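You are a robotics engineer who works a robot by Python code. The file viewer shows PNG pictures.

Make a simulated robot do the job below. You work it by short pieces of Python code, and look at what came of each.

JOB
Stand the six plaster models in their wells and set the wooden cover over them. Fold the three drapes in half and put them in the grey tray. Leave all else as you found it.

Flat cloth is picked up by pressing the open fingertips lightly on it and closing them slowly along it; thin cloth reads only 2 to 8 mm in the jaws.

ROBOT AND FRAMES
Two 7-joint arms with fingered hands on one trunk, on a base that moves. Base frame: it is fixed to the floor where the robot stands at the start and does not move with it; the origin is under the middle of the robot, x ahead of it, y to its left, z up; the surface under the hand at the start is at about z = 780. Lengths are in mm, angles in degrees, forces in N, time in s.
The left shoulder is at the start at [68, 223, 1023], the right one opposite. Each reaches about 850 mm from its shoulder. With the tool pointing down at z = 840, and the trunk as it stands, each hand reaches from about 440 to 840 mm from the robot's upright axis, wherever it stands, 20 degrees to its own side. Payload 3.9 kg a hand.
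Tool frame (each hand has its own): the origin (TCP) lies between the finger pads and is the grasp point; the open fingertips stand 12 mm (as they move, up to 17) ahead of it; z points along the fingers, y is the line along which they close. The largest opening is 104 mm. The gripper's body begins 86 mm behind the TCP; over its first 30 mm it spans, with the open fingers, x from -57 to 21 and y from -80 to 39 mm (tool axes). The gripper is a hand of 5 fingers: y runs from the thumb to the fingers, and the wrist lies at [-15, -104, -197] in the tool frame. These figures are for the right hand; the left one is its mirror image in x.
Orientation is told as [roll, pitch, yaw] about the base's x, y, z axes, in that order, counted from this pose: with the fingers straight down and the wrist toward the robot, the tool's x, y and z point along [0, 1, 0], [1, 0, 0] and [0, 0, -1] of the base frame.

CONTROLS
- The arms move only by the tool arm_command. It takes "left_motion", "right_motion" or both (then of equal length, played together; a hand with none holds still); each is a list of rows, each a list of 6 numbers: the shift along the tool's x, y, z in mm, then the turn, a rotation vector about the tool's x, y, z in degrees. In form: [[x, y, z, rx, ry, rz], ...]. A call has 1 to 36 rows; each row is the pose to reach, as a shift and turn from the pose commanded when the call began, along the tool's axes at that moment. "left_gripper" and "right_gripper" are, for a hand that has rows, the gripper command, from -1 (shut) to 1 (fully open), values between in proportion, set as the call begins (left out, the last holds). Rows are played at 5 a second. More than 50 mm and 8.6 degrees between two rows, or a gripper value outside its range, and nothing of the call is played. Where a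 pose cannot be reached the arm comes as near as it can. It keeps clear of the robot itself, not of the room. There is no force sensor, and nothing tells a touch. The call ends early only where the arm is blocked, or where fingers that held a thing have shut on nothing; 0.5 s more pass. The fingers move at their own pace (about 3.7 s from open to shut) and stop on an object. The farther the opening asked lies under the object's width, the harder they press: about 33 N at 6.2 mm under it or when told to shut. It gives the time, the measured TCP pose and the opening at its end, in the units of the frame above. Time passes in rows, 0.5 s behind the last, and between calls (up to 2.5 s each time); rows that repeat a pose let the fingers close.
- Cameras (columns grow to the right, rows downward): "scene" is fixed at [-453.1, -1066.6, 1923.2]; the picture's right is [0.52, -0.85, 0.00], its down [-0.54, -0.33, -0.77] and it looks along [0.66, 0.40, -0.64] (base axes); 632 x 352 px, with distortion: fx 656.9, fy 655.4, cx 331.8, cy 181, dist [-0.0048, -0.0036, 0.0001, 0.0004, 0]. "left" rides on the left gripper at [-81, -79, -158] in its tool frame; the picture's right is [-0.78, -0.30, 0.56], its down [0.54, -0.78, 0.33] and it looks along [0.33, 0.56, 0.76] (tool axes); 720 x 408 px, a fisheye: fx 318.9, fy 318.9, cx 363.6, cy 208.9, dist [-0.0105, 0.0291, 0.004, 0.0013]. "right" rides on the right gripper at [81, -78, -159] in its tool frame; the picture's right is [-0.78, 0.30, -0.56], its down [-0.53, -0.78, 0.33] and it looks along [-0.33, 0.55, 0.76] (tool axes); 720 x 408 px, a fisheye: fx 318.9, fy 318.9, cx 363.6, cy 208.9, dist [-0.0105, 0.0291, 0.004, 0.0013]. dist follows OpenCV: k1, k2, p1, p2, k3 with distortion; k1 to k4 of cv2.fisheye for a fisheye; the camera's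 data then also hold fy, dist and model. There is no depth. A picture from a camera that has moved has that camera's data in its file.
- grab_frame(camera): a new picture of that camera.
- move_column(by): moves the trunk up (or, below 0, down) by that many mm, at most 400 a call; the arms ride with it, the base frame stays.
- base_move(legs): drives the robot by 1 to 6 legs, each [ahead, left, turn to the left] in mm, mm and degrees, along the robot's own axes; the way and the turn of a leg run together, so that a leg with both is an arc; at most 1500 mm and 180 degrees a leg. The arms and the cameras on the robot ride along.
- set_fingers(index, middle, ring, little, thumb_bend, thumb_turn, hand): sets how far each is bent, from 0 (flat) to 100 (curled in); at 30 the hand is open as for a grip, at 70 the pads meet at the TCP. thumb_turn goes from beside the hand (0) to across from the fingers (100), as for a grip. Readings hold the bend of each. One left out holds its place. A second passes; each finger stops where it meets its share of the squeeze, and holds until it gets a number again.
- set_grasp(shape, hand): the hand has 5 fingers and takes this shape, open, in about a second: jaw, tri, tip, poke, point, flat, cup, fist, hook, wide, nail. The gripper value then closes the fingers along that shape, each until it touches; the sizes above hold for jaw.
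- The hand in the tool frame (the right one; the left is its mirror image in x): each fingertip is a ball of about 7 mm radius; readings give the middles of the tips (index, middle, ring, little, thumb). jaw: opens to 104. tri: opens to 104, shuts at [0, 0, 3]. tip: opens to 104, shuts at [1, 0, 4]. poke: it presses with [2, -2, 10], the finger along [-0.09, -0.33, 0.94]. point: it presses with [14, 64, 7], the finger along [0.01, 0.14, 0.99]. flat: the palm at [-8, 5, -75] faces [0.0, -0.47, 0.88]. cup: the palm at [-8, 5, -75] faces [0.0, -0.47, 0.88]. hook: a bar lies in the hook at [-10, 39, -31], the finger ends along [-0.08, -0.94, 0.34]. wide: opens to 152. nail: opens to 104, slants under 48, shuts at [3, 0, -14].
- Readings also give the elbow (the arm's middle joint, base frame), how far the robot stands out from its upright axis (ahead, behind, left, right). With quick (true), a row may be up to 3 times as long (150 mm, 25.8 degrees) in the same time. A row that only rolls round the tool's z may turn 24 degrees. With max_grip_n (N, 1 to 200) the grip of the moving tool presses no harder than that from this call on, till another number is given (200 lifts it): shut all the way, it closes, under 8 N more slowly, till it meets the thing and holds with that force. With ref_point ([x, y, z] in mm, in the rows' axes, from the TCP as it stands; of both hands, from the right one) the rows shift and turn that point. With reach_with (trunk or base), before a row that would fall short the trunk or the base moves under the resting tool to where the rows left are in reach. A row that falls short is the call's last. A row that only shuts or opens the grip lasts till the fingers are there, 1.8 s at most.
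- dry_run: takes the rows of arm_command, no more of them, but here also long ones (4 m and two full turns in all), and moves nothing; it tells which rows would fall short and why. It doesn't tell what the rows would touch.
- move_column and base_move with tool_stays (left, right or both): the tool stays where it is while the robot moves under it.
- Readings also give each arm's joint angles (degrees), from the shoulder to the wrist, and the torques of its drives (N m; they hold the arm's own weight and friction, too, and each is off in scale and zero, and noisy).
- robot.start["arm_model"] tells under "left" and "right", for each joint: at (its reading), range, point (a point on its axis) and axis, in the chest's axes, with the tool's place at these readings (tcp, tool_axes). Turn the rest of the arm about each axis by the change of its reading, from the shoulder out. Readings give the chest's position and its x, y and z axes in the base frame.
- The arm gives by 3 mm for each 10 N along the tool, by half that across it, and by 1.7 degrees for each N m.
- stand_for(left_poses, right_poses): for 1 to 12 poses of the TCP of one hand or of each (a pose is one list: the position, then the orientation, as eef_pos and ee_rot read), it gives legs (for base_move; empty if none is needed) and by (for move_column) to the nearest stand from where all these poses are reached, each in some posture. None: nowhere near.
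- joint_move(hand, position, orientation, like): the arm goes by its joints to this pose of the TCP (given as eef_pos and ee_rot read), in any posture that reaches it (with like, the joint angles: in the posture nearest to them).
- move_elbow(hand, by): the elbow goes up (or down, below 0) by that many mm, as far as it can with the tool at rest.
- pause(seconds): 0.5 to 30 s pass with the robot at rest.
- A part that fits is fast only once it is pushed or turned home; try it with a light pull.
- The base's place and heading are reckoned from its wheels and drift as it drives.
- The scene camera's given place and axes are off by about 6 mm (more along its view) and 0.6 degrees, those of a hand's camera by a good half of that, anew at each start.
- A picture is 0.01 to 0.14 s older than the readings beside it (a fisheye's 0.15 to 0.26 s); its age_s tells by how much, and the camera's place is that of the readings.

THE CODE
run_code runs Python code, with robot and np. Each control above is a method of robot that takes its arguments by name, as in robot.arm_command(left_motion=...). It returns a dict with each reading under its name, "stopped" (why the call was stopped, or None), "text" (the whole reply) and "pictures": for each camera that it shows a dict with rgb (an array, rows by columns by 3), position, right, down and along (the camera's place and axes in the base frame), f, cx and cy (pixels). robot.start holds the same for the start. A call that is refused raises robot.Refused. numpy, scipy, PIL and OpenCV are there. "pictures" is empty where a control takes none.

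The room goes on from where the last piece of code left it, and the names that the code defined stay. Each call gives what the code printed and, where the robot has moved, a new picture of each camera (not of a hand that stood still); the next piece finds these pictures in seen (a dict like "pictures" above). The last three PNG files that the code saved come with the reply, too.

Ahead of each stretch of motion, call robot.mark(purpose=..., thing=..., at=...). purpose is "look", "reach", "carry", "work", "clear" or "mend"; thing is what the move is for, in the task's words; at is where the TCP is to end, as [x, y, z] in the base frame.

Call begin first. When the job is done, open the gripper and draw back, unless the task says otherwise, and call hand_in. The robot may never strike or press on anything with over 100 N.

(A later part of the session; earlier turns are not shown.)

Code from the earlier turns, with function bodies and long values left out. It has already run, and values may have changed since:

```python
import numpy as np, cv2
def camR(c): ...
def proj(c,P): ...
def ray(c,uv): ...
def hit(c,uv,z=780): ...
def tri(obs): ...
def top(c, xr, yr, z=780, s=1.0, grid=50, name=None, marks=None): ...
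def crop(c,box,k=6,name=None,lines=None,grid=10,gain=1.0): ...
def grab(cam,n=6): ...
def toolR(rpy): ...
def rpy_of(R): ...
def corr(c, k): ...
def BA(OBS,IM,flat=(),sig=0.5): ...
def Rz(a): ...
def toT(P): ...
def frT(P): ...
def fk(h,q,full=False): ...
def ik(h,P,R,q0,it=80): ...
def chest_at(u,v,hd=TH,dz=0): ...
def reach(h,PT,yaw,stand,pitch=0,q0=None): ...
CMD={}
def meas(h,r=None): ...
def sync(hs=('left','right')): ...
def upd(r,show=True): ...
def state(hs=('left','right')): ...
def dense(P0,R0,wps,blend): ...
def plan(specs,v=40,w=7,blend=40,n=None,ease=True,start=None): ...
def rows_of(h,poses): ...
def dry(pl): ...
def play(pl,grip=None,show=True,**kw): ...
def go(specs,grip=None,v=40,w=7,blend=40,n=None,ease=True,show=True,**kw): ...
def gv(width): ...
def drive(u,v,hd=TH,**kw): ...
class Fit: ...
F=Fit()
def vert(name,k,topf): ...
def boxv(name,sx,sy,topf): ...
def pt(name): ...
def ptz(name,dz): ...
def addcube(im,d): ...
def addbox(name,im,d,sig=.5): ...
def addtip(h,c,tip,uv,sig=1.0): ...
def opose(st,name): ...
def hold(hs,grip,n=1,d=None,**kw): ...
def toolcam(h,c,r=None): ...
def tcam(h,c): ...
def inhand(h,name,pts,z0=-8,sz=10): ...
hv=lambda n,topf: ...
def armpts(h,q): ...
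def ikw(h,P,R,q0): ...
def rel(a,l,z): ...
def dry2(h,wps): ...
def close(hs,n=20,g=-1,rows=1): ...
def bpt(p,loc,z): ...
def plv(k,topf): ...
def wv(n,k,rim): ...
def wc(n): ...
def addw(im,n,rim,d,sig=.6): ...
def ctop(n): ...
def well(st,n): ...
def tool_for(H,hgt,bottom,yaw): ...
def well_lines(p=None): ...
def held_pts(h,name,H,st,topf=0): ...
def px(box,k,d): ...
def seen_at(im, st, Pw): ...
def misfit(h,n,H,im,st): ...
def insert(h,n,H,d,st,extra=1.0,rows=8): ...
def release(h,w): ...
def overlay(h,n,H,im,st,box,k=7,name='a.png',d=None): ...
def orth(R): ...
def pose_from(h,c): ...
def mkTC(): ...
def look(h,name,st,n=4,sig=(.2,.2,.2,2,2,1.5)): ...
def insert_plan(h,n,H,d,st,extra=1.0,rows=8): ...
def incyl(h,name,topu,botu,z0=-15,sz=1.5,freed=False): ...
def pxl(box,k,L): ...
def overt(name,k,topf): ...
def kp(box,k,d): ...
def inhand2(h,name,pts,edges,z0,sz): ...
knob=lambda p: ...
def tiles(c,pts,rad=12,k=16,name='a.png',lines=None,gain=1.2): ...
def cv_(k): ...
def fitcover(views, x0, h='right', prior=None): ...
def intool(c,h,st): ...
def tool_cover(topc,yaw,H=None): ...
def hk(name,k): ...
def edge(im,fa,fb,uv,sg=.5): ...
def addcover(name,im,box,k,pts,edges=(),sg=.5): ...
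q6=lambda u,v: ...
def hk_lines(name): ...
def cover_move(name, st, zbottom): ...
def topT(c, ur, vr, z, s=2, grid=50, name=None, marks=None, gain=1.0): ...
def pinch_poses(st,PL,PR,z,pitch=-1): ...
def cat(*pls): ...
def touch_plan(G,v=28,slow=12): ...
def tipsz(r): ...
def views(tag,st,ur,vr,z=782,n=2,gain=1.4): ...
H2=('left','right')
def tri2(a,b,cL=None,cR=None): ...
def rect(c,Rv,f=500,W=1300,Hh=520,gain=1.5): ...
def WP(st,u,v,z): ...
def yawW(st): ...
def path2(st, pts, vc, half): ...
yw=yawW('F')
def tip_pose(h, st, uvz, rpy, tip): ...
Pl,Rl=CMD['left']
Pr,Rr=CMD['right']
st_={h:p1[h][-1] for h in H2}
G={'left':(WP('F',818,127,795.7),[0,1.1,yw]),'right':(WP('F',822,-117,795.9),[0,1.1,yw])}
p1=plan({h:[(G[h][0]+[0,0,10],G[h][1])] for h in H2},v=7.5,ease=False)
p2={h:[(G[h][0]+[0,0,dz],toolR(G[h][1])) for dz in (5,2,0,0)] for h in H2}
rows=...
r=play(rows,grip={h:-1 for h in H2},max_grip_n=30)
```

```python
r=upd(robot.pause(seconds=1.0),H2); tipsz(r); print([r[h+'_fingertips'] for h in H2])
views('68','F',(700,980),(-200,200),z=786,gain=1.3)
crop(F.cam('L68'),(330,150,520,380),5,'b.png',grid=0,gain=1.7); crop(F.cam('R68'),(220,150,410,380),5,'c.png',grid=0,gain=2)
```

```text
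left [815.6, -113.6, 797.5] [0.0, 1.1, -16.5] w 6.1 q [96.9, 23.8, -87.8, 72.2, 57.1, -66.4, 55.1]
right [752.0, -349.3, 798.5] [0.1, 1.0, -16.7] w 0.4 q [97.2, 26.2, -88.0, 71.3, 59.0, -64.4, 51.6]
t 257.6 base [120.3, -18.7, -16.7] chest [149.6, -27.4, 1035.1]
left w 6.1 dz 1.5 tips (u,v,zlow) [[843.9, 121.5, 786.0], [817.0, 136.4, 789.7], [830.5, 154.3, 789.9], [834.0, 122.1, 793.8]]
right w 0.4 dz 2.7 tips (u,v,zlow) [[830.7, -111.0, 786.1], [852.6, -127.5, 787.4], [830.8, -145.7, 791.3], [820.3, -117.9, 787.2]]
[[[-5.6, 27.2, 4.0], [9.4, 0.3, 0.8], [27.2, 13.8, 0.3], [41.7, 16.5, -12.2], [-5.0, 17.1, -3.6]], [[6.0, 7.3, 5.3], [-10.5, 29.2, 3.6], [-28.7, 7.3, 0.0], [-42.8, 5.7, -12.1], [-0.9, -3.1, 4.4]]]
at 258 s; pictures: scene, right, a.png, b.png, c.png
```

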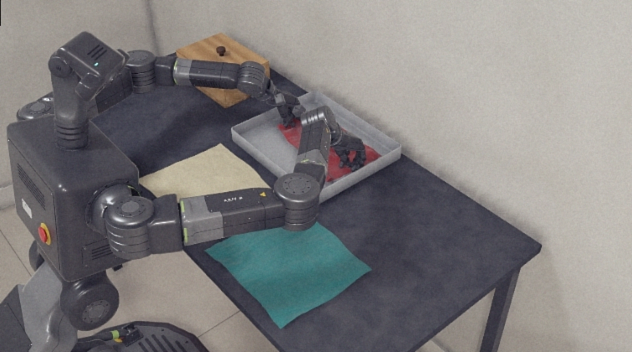

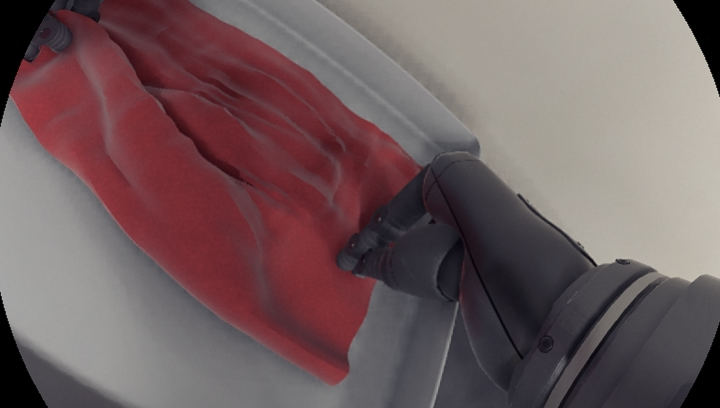

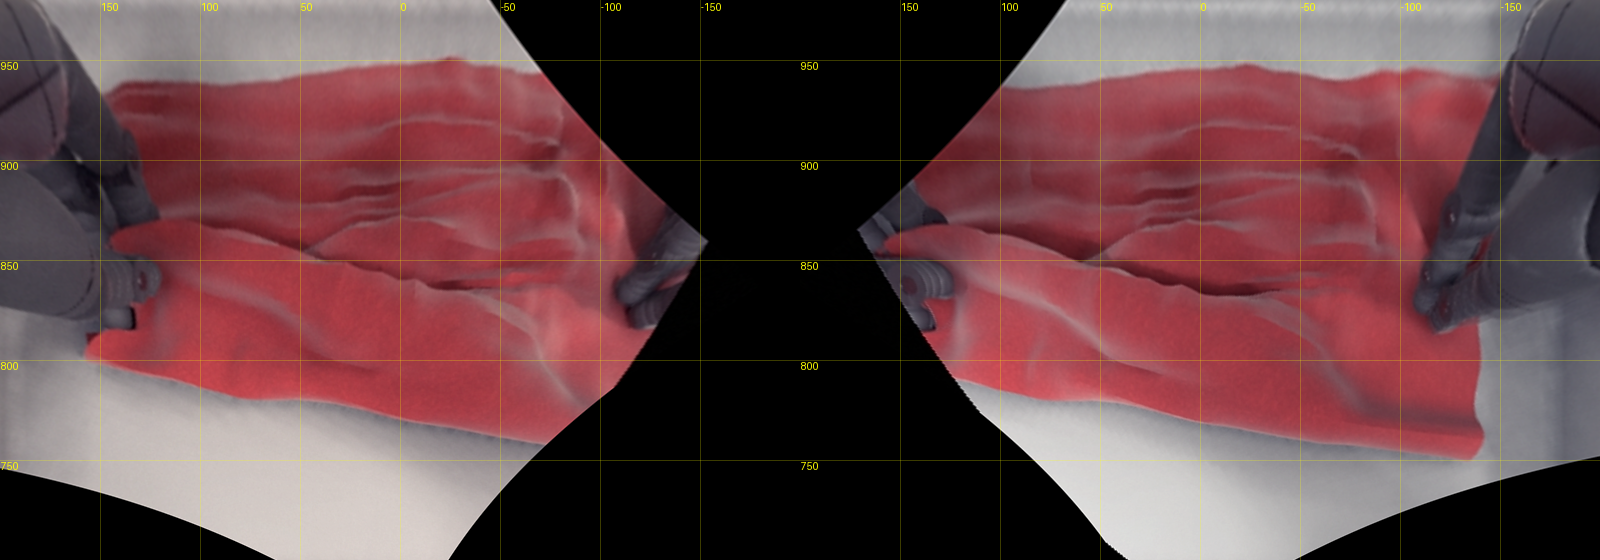

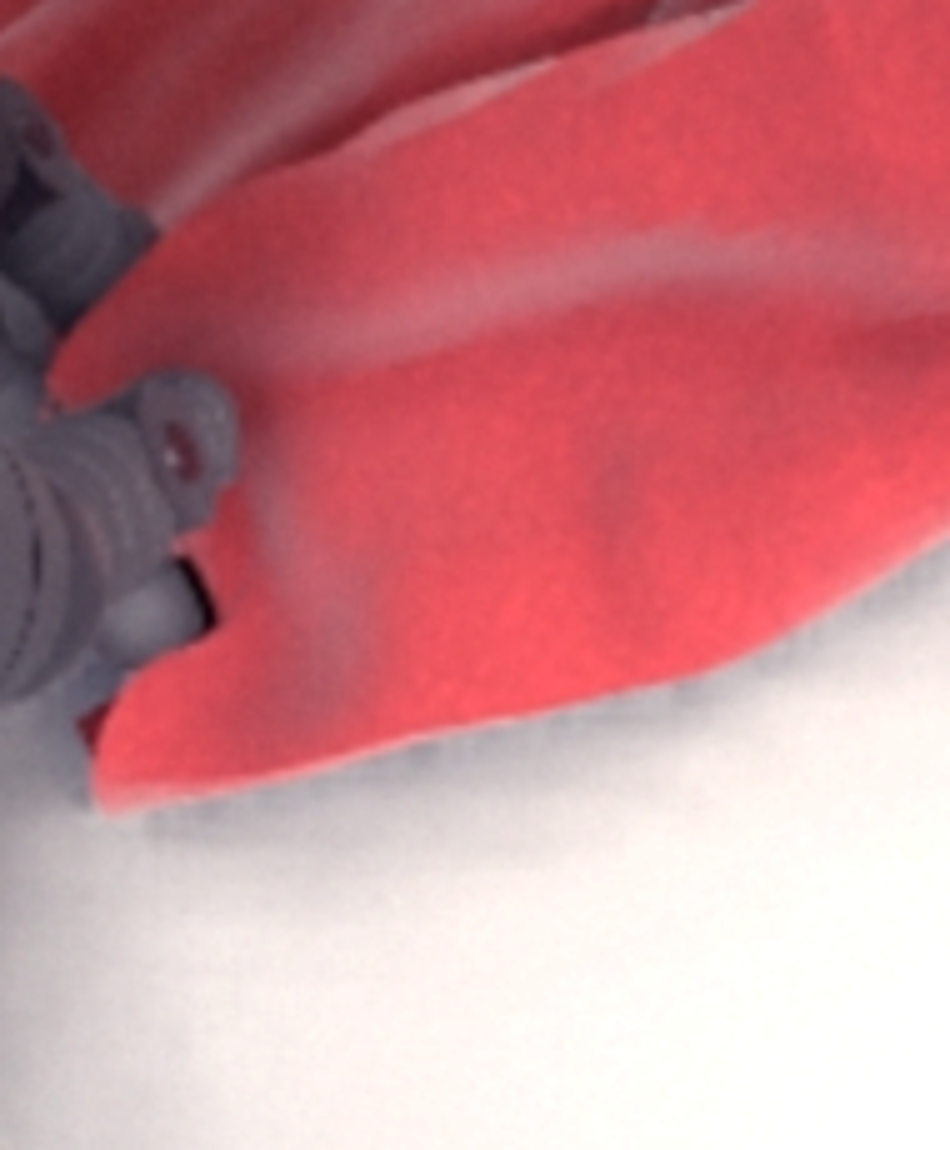

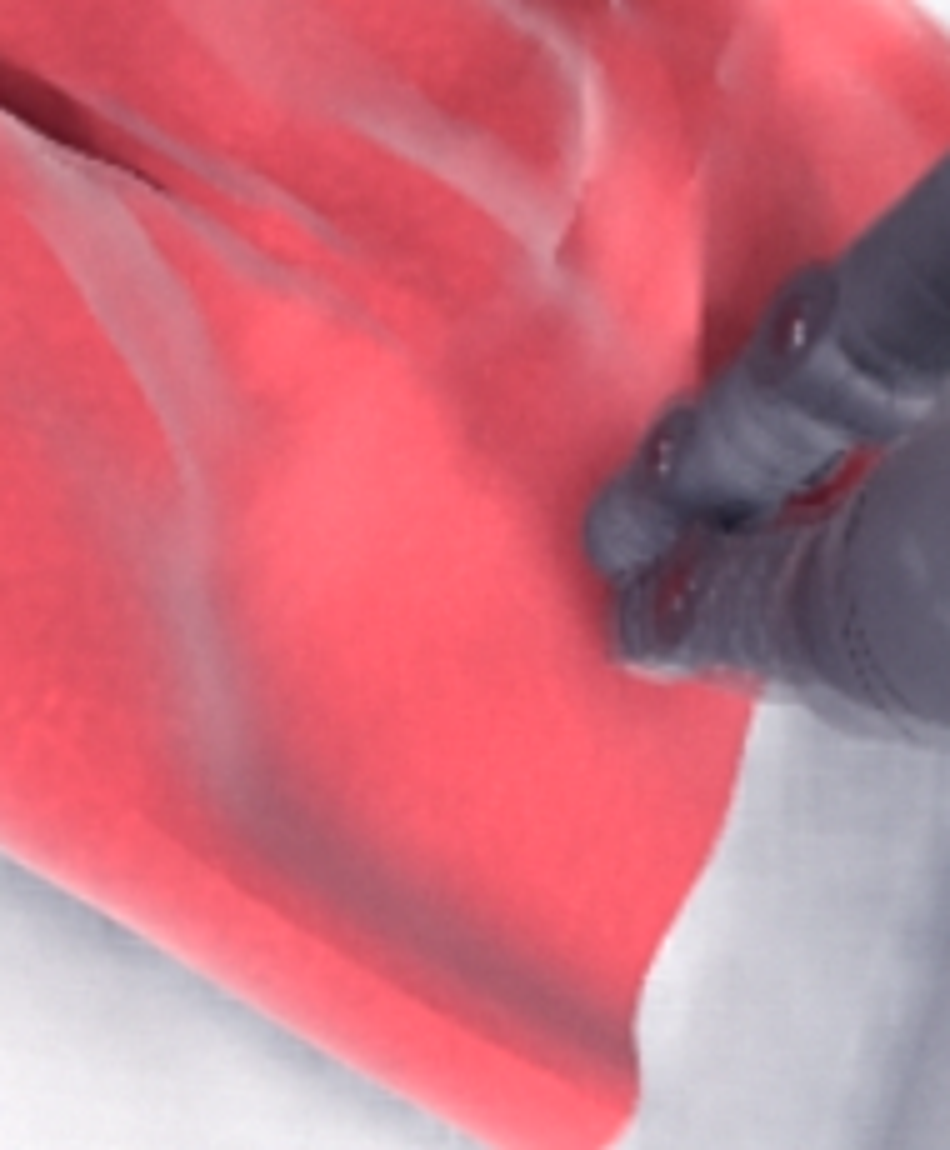

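```python
Gr=(WP('F',826,-114,796.3),toolR([0,-1,yw]))
robot.mark(purpose='mend',thing='red drape',at=np.round(Gr[0],1).tolist())
P,R=CMD['right']
r=play({'right':[(P+[0,0,6],R),(Gr[0]+[0,0,14],Gr[1])]},show=False)
r=play({'right':[(Gr[0]+[0,0,dz],Gr[1]) for dz in (16,17,17,17,17,16,15,14,12,9,6,3,1,0)]},grip={'right':gv(90)}); tipsz(r)
views('69','F',(700,980),(-200,200),z=786,gain=1.3)
```

```text
right [755.3, -346.9, 797.6] [-0.1, -0.7, -16.7] w 90.1 q [96.6, 26.2, -87.7, 72.3, 56.3, -63.8, 53.3]
t 262.4 base [120.4, -18.7, -16.7] chest [149.9, -27.5, 1035.1]
right err [0.  0.2 1.3] rows 14
left w 6.1 dz 1.5 tips (u,v,zlow) [[844.4, 121.4, 786.0], [817.5, 136.3, 789.7], [830.9, 154.2, 790.0], [834.4, 122.0, 793.8]]
right w 90.1 dz 1.3 tips (u,v,zlow) [[878.0, -107.6, 786.7], [877.8, -124.7, 787.4], [878.2, -140.9, 790.8], [773.0, -113.6, 787.2]]
at 262 s; pictures: scene, right, a.png
```

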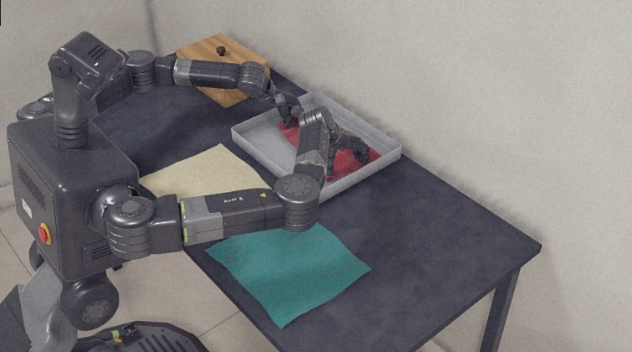

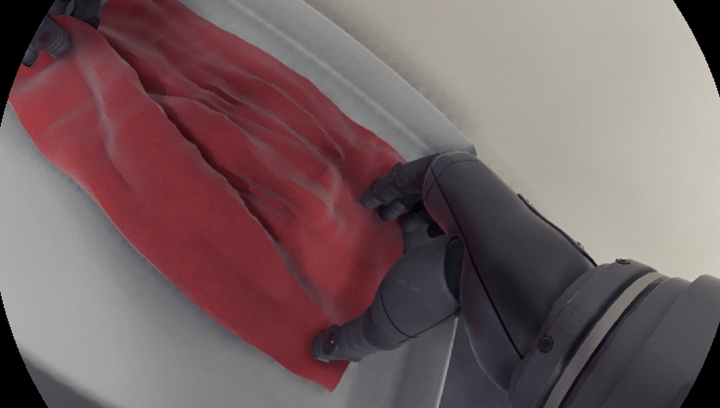

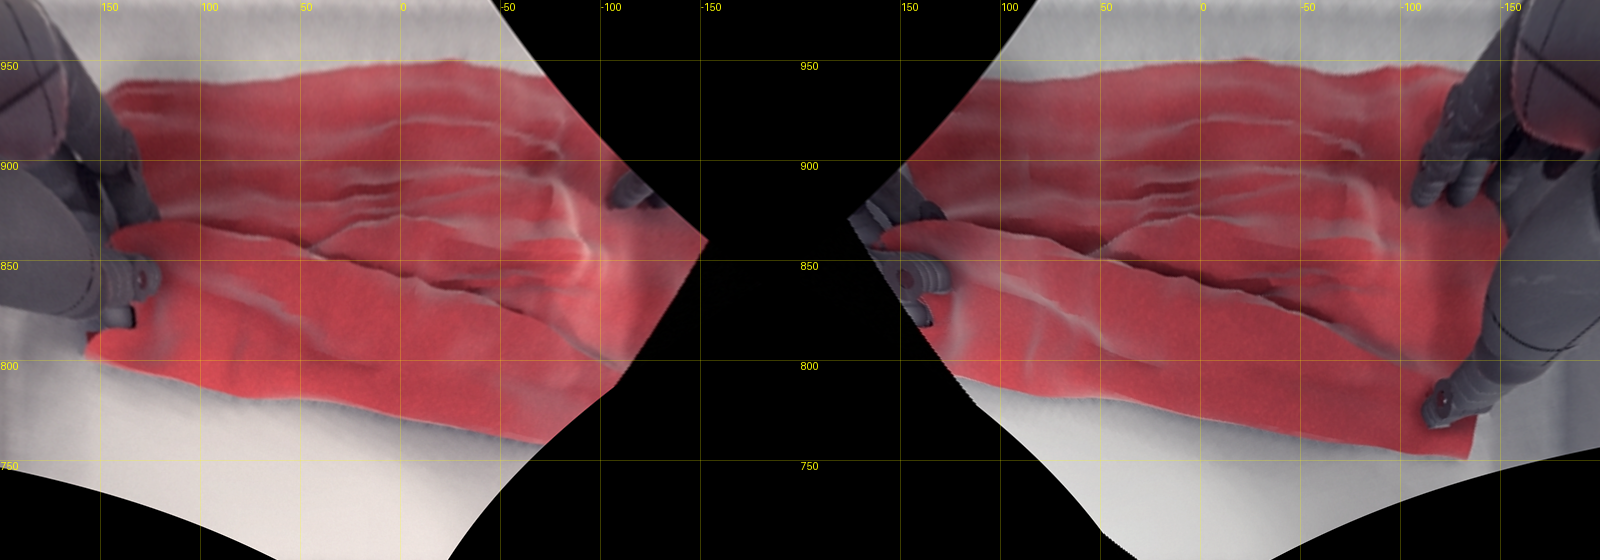

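```python
Gr=(WP('F',831,-114,795.9),toolR([0,-1,yw]))
robot.mark(purpose='mend',thing='red drape',at=np.round(Gr[0],1).tolist())
P,R=CMD['right']
r=play({'right':[(P+[0,0,9],R),(P+[0,0,18],R)]},show=False)
r=play({'right':[(Gr[0]+[0,0,dz],Gr[1]) for dz in (20,20,19,16,11,6,2.5,0.5,0)]},grip={'right':gv(66)}); tipsz(r)
views('70','F',(700,980),(-200,200),z=786,gain=1.3)
```

```text
right [760.6, -348.4, 798.1] [-0.1, -0.8, -16.7] w 65.7 q [97.2, 25.6, -88.4, 70.8, 57.0, -63.1, 52.7]
t 265.3 base [120.3, -18.7, -16.7] chest [150.4, -27.7, 1034.0]
right err [0.6 0.2 2.2] rows 9
left w 6.1 dz 1.6 tips (u,v,zlow) [[844.5, 121.5, 786.1], [817.6, 136.4, 789.8], [831.0, 154.2, 790.1], [834.5, 122.0, 793.9]]
right w 65.7 dz 2.2 tips (u,v,zlow) [[871.5, -106.8, 787.6], [870.9, -124.5, 787.0], [872.6, -142.2, 791.6], [790.6, -113.2, 787.2]]
at 265 s; pictures: scene, right, a.png
```

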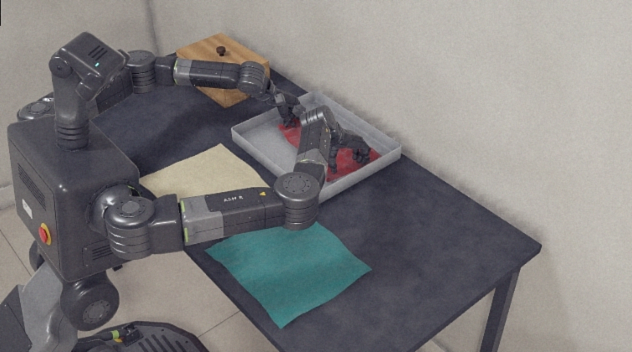

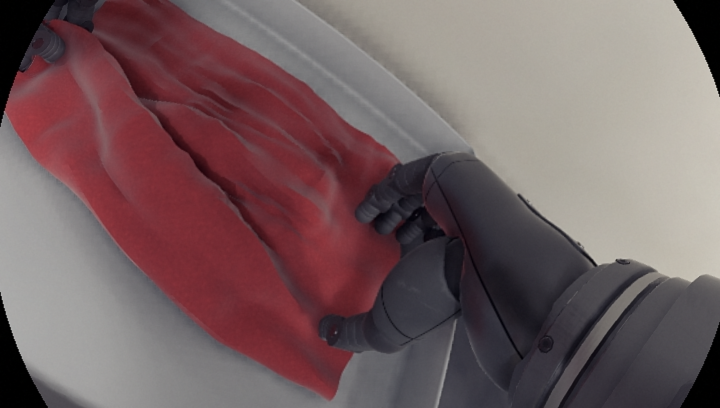

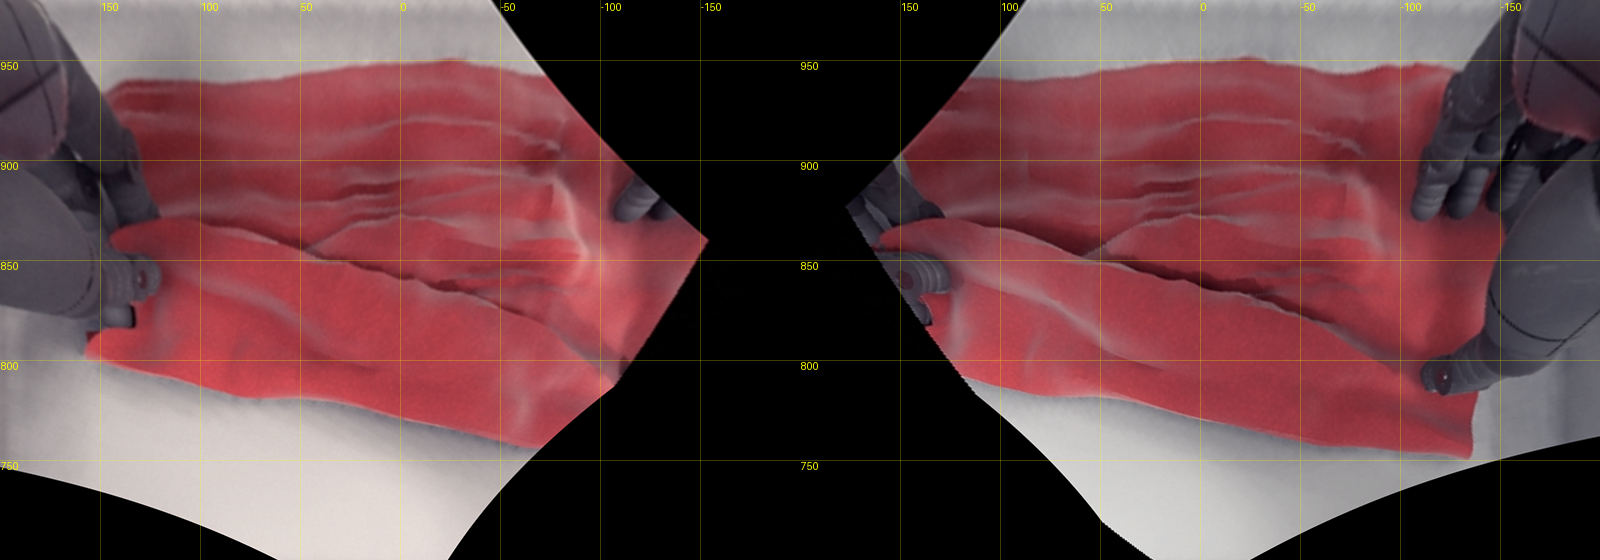

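```python
P,R=CMD['right']; R2=toolR([0,-2,yw])
rows=[(P+[0,0,.3]+frT([6*min(1,(i+1)/6),0,0]),R2) for i in range(14)]
robot.mark(purpose='work',thing='red drape',at=np.round(rows[-1][0],1).tolist())
r=play({'right':rows},grip={'right':-1},max_grip_n=30); tipsz(r); print(r['right_fingertips'])
views('71','F',(700,980),(-200,200),z=786,gain=1.3)
crop(F.cam('R71'),(220,150,410,380),5,'c.png',grid=0,gain=2)
```

```text
right [765.8, -350.0, 796.7] [0.0, -1.7, -16.7] w 0.0 q [96.9, 25.2, -88.3, 69.9, 56.3, -62.1, 52.7]
t 268.5 base [120.3, -18.7, -16.7] chest [150.6, -27.7, 1033.9]
right err [0.  0.3 0.5] rows 14
left w 6.1 dz 1.5 tips (u,v,zlow) [[845.7, 121.0, 785.7], [817.8, 136.3, 789.7], [831.2, 154.2, 790.0], [834.7, 122.0, 793.8]]
right w 0.0 dz 0.5 tips (u,v,zlow) [[833.4, -107.8, 788.4], [832.4, -124.6, 788.7], [836.1, -141.6, 789.4], [827.8, -114.1, 790.1]]
[[5.9, -3.6, 1.2], [-10.9, -4.6, 0.9], [-27.9, -0.8, 0.3], [-42.0, 1.5, -11.8], [-0.4, -9.1, -0.7]]
at 269 s; pictures: scene, right, a.png, c.png
```

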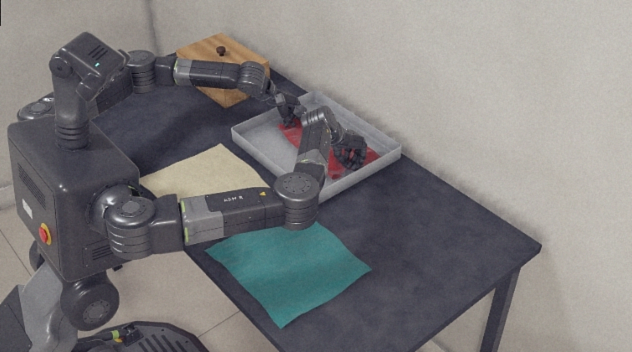

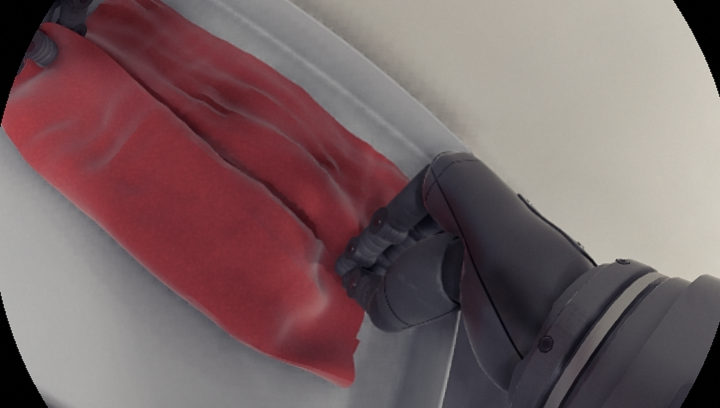

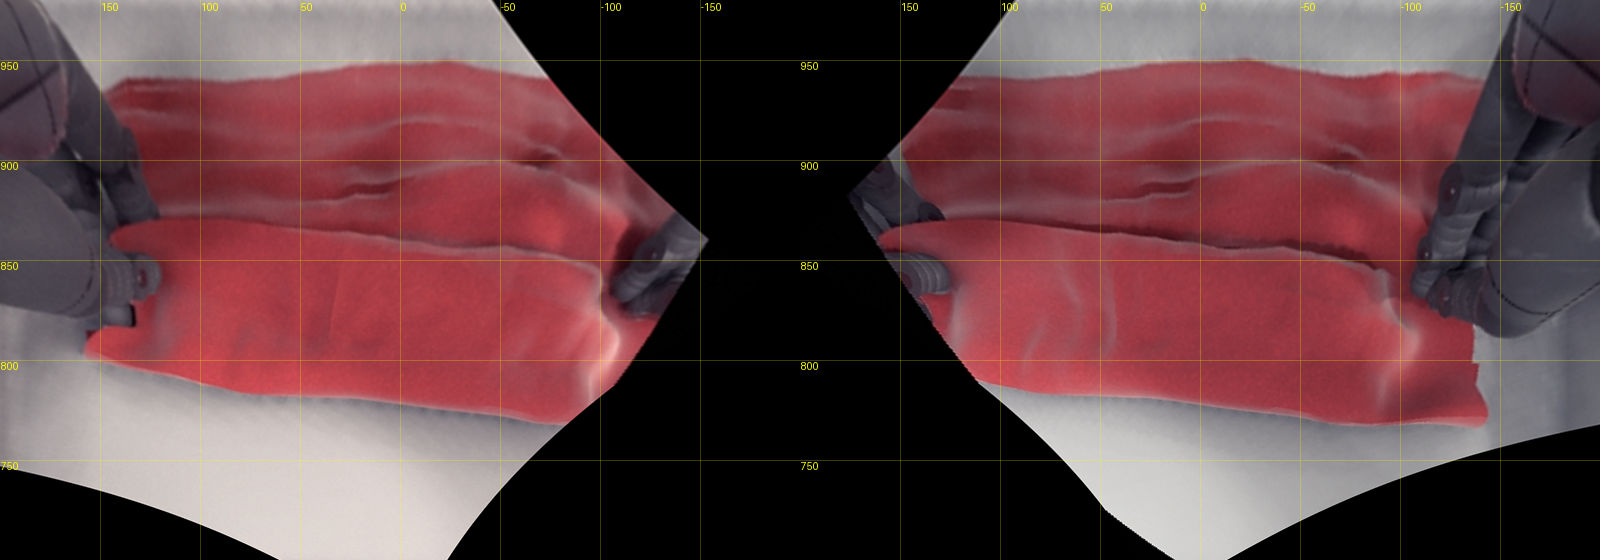

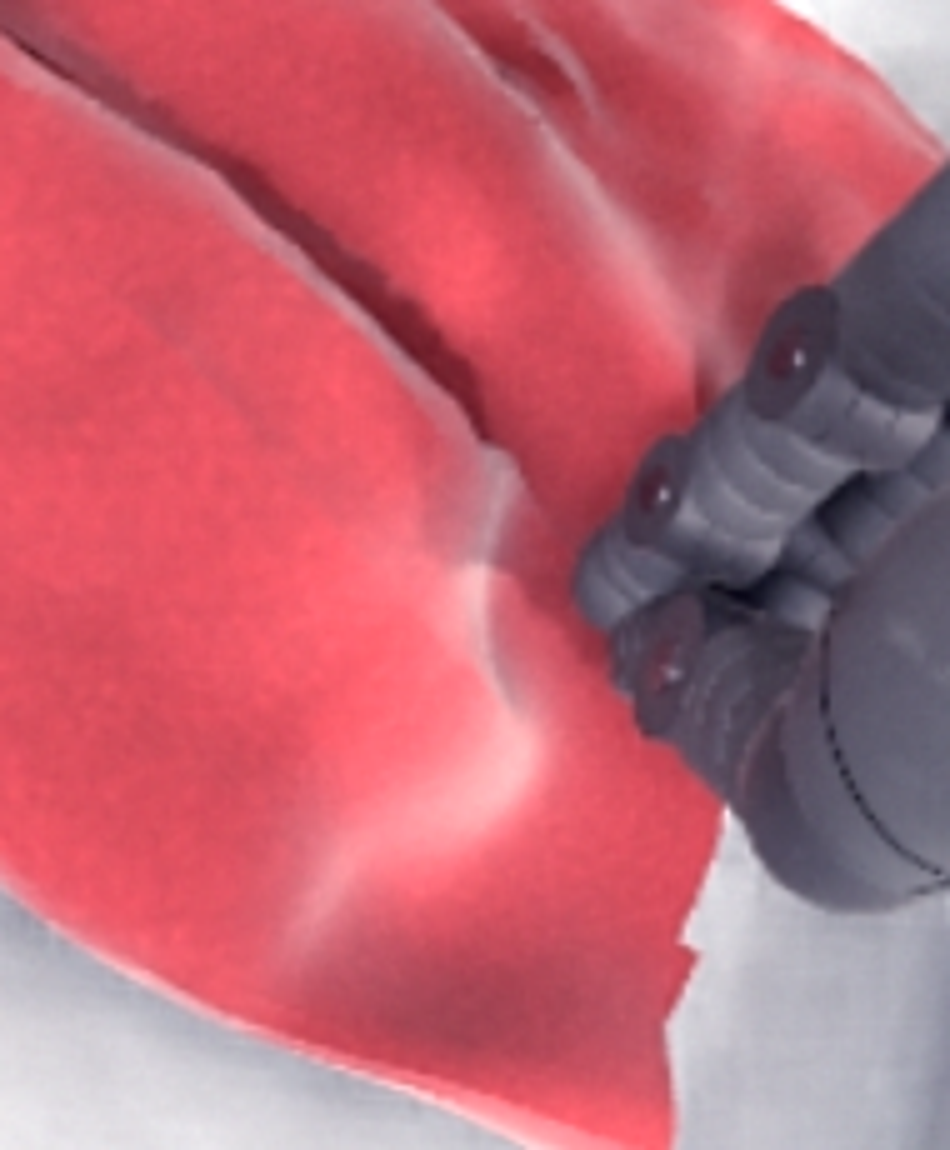

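```python
P,R=CMD['right']
tg=(WP('F',838,-108,828),toolR([0,0,yw+4]))
robot.mark(purpose='mend',thing='red drape',at=np.round(tg[0],1).tolist())
r=play({'right':[(P+[0,0,8],R),(P+[0,0,20],R)]},show=False)
r=play({'right':[tg]*7},grip={'right':gv(56)}); tipsz(r)
views('72','F',(700,980),(-200,200),z=786,gain=1.3)
crop(F.cam('R72'),(200,150,410,380),5,'c.png',grid=0,gain=2); crop(F.cam('L72'),(560,0,720,200),6,'b.png',grid=0,gain=1.7)
print(toT(F.cam('L72')['position']),toT(F.cam('R72')['position']))
```

```text
STOPPED: stopped in row 1 (right hand): the held thing left the tool; the commanded pose is now the measured one
time_s: 269.9
left_eef_pos: [816.5, -113.8, 797.7]
left_ee_rot: [0.0, 1.0, -16.5]
left_width: 6.1
left_shape: jaw
left_bend: [54.0, 72.0, 65.0, 65.0, 70.0, 100.0]
left_fingertips: [[-6.0, 28.2, 4.3], [9.4, 0.3, 0.8], [27.2, 13.8, 0.3], [41.7, 16.5, -12.2], [-5.8, 16.8, -3.7]]
left_joint angles: [97.2, 24.0, -87.7, 72.7, 57.0, -66.5, 55.2]
left_joint torques: [17.05, 0.47, 6.11, 0.46, -0.47, 0.24, 0.11]
left_elbow: [577.1, 197.0, 1004.0]
right_eef_pos: [766.8, -350.2, 802.3]
right_ee_rot: [0.0, -1.7, -16.7]
right_width: 0.0
right_shape: jaw
right_bend: [71.0, 73.0, 72.0, 72.0, 66.0, 100.0]
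right_fingertips: [[6.3, -2.4, 2.4], [-10.9, -4.6, 0.9], [-27.9, -0.8, 0.3], [-42.0, 1.5, -11.8], [-1.7, -7.3, 0.3]]
right_joint angles: [97.4, 25.2, -87.9, 70.0, 56.7, -62.6, 52.3]
right_joint torques: [19.73, 1.14, 6.41, 0.41, -0.68, 0.4, 0.09]
right_elbow: [377.0, -456.0, 1005.0]
right joints allow a turn about the tool's z of: [70.0, -70.0]
trunk travel left (down, up): [-154.0, 237.0]
robot x, y, heading: [120.3, -18.7, -16.7]
stands out: [760.0, 430.0, 410.0, 410.0]
chest position: [151.3, -28.0, 1033.8]
chest axes: [[0.9376, -0.2824, -0.2027], [0.2885, 0.9575, 0.0002], [0.194, -0.0586, 0.9792]]
stopped in row 1 (right hand): the held thing left the tool; the commanded pose is now the measured one
right [768.4, -344.9, 828.4] [0.2, -0.1, -12.8] w 55.1 q [99.4, 24.6, -85.8, 68.1, 61.8, -64.0, 44.8]
t 271.4 base [120.3, -18.7, -16.7] chest [151.5, -28.0, 1033.9]
right err [-0.1 -0.1  0.4] rows 7
left w 6.1 dz 1.8 tips (u,v,zlow) [[846.0, 121.5, 786.0], [818.2, 136.9, 790.0], [831.6, 154.7, 790.3], [834.8, 121.7, 794.2]]
right w 55.1 dz 0.4 tips (u,v,zlow) [[872.0, -100.8, 817.4], [874.0, -116.5, 817.3], [875.9, -132.3, 820.9], [801.9, -109.7, 818.0]]
[744.6  49.9 955.4] [753.5 -35.3 990.6]
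at 271 s; pictures: scene, right, a.png, c.png, b.png
```

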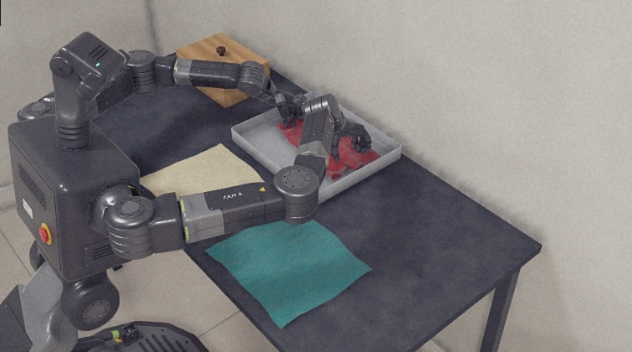

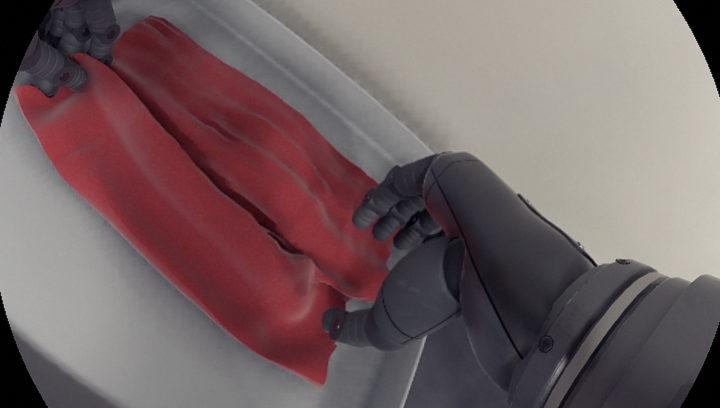

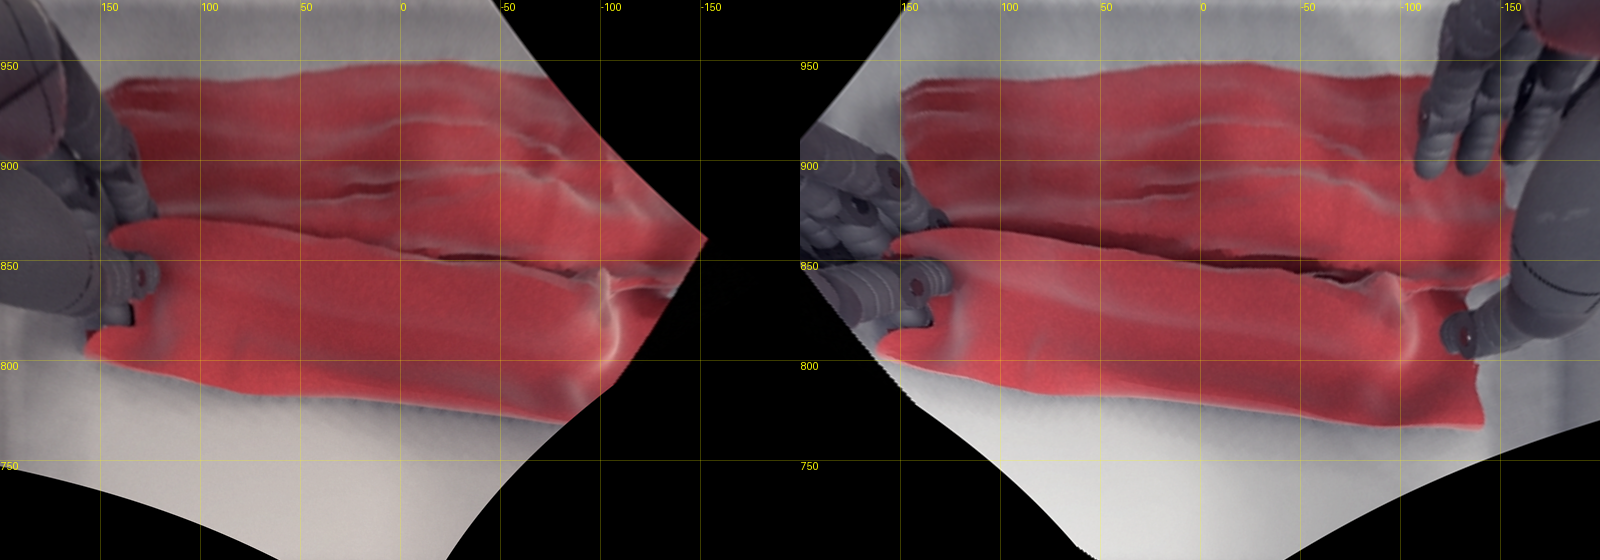

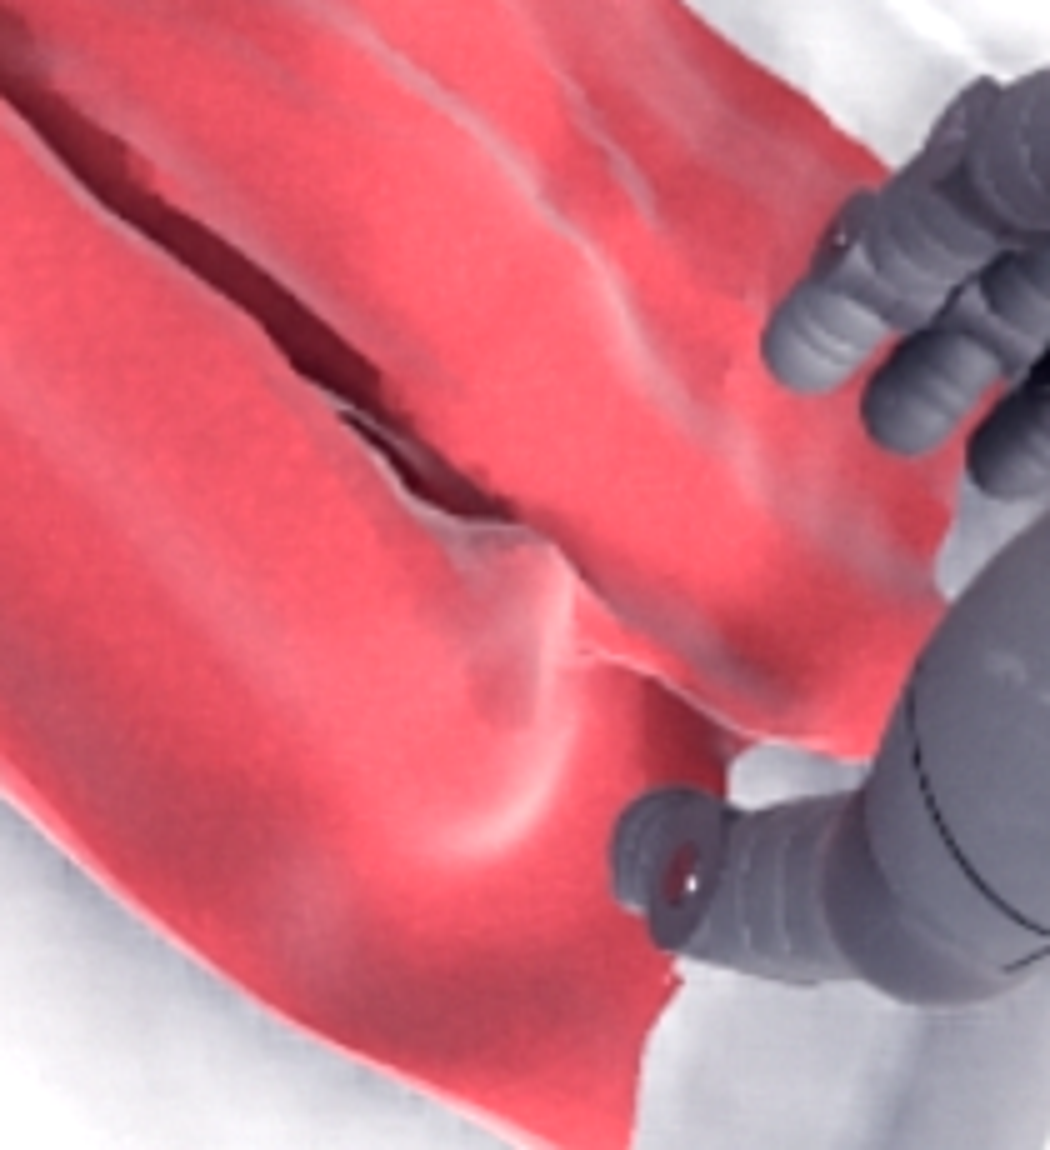

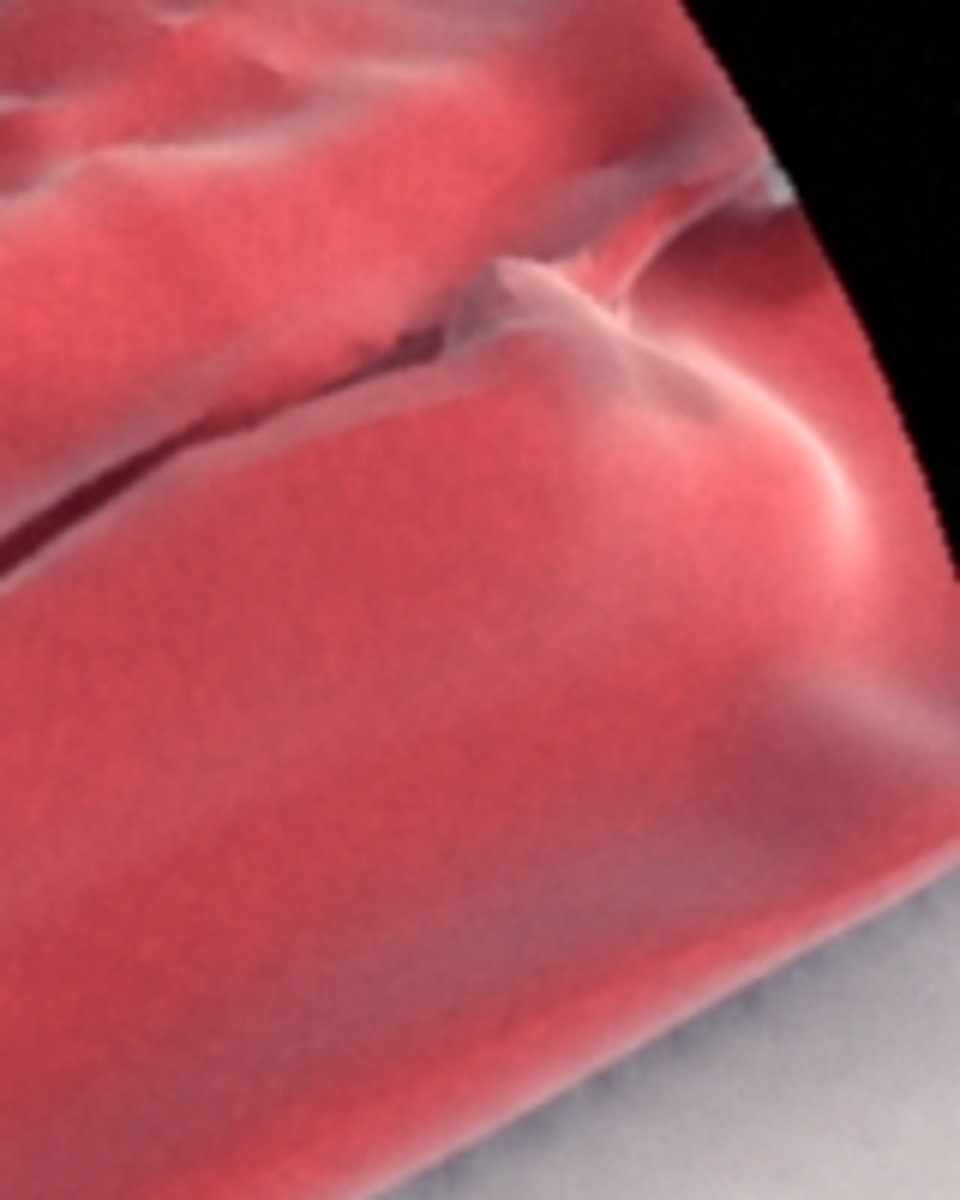

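```python
Gr=(WP('F',833,-111,796.6),toolR([0,-1,yw+2]))
robot.mark(purpose='work',thing='red drape',at=np.round(Gr[0],1).tolist())
r=play({'right':[(Gr[0]+[0,0,dz],Gr[1]) for dz in (22,12,5,1.5,0)]}); tipsz(r)
r=play({'right':[Gr]*11},grip={'right':-1},max_grip_n=30); tipsz(r); print(r['right_fingertips'])
views('73','F',(700,980),(-200,200),z=786,gain=1.3)
crop(F.cam('R73'),(220,150,410,380),5,'c.png',grid=0,gain=2); crop(F.cam('L73'),(560,0,720,200),6,'b.png',grid=0,gain=1.7)
```

```text
right [762.7, -346.4, 798.5] [0.1, -1.0, -14.8] w 55.5 q [96.4, 25.7, -86.8, 70.6, 57.2, -62.5, 50.1]
t 272.7 base [120.3, -18.7, -16.7] chest [151.2, -27.9, 1034.0]
right err [-0.1 -0.1  1.9] rows 5
left w 6.1 dz 1.7 tips (u,v,zlow) [[845.9, 121.6, 785.9], [818.0, 136.9, 789.9], [831.5, 154.8, 790.2], [834.7, 121.8, 794.1]]
right w 55.5 dz 1.9 tips (u,v,zlow) [[867.3, -105.0, 788.0], [868.7, -120.8, 788.0], [870.0, -136.7, 791.6], [796.9, -111.5, 787.6]]
right [763.3, -346.1, 799.0] [0.1, -1.1, -14.8] w 0.0 q [96.5, 25.6, -86.8, 70.5, 57.1, -62.5, 50.1]
t 277.3 base [120.3, -18.7, -16.7] chest [151.0, -27.7, 1033.9]
right err [0.5 0.2 2.4] rows 11
left w 6.1 dz 1.7 tips (u,v,zlow) [[845.9, 121.6, 785.9], [818.0, 136.9, 789.9], [831.5, 154.8, 790.2], [834.7, 121.8, 794.1]]
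right w 0.0 dz 2.4 tips (u,v,zlow) [[834.4, -104.9, 787.8], [838.7, -116.6, 789.0], [833.8, -138.9, 790.9], [822.6, -111.6, 788.4]]
[[5.8, 1.1, 4.2], [-6.1, 5.0, 3.1], [-28.2, -0.6, 1.0], [-42.8, 1.0, -12.2], [-0.5, -10.9, 3.4]]
at 277 s; pictures: scene, right, a.png, c.png, b.png
```

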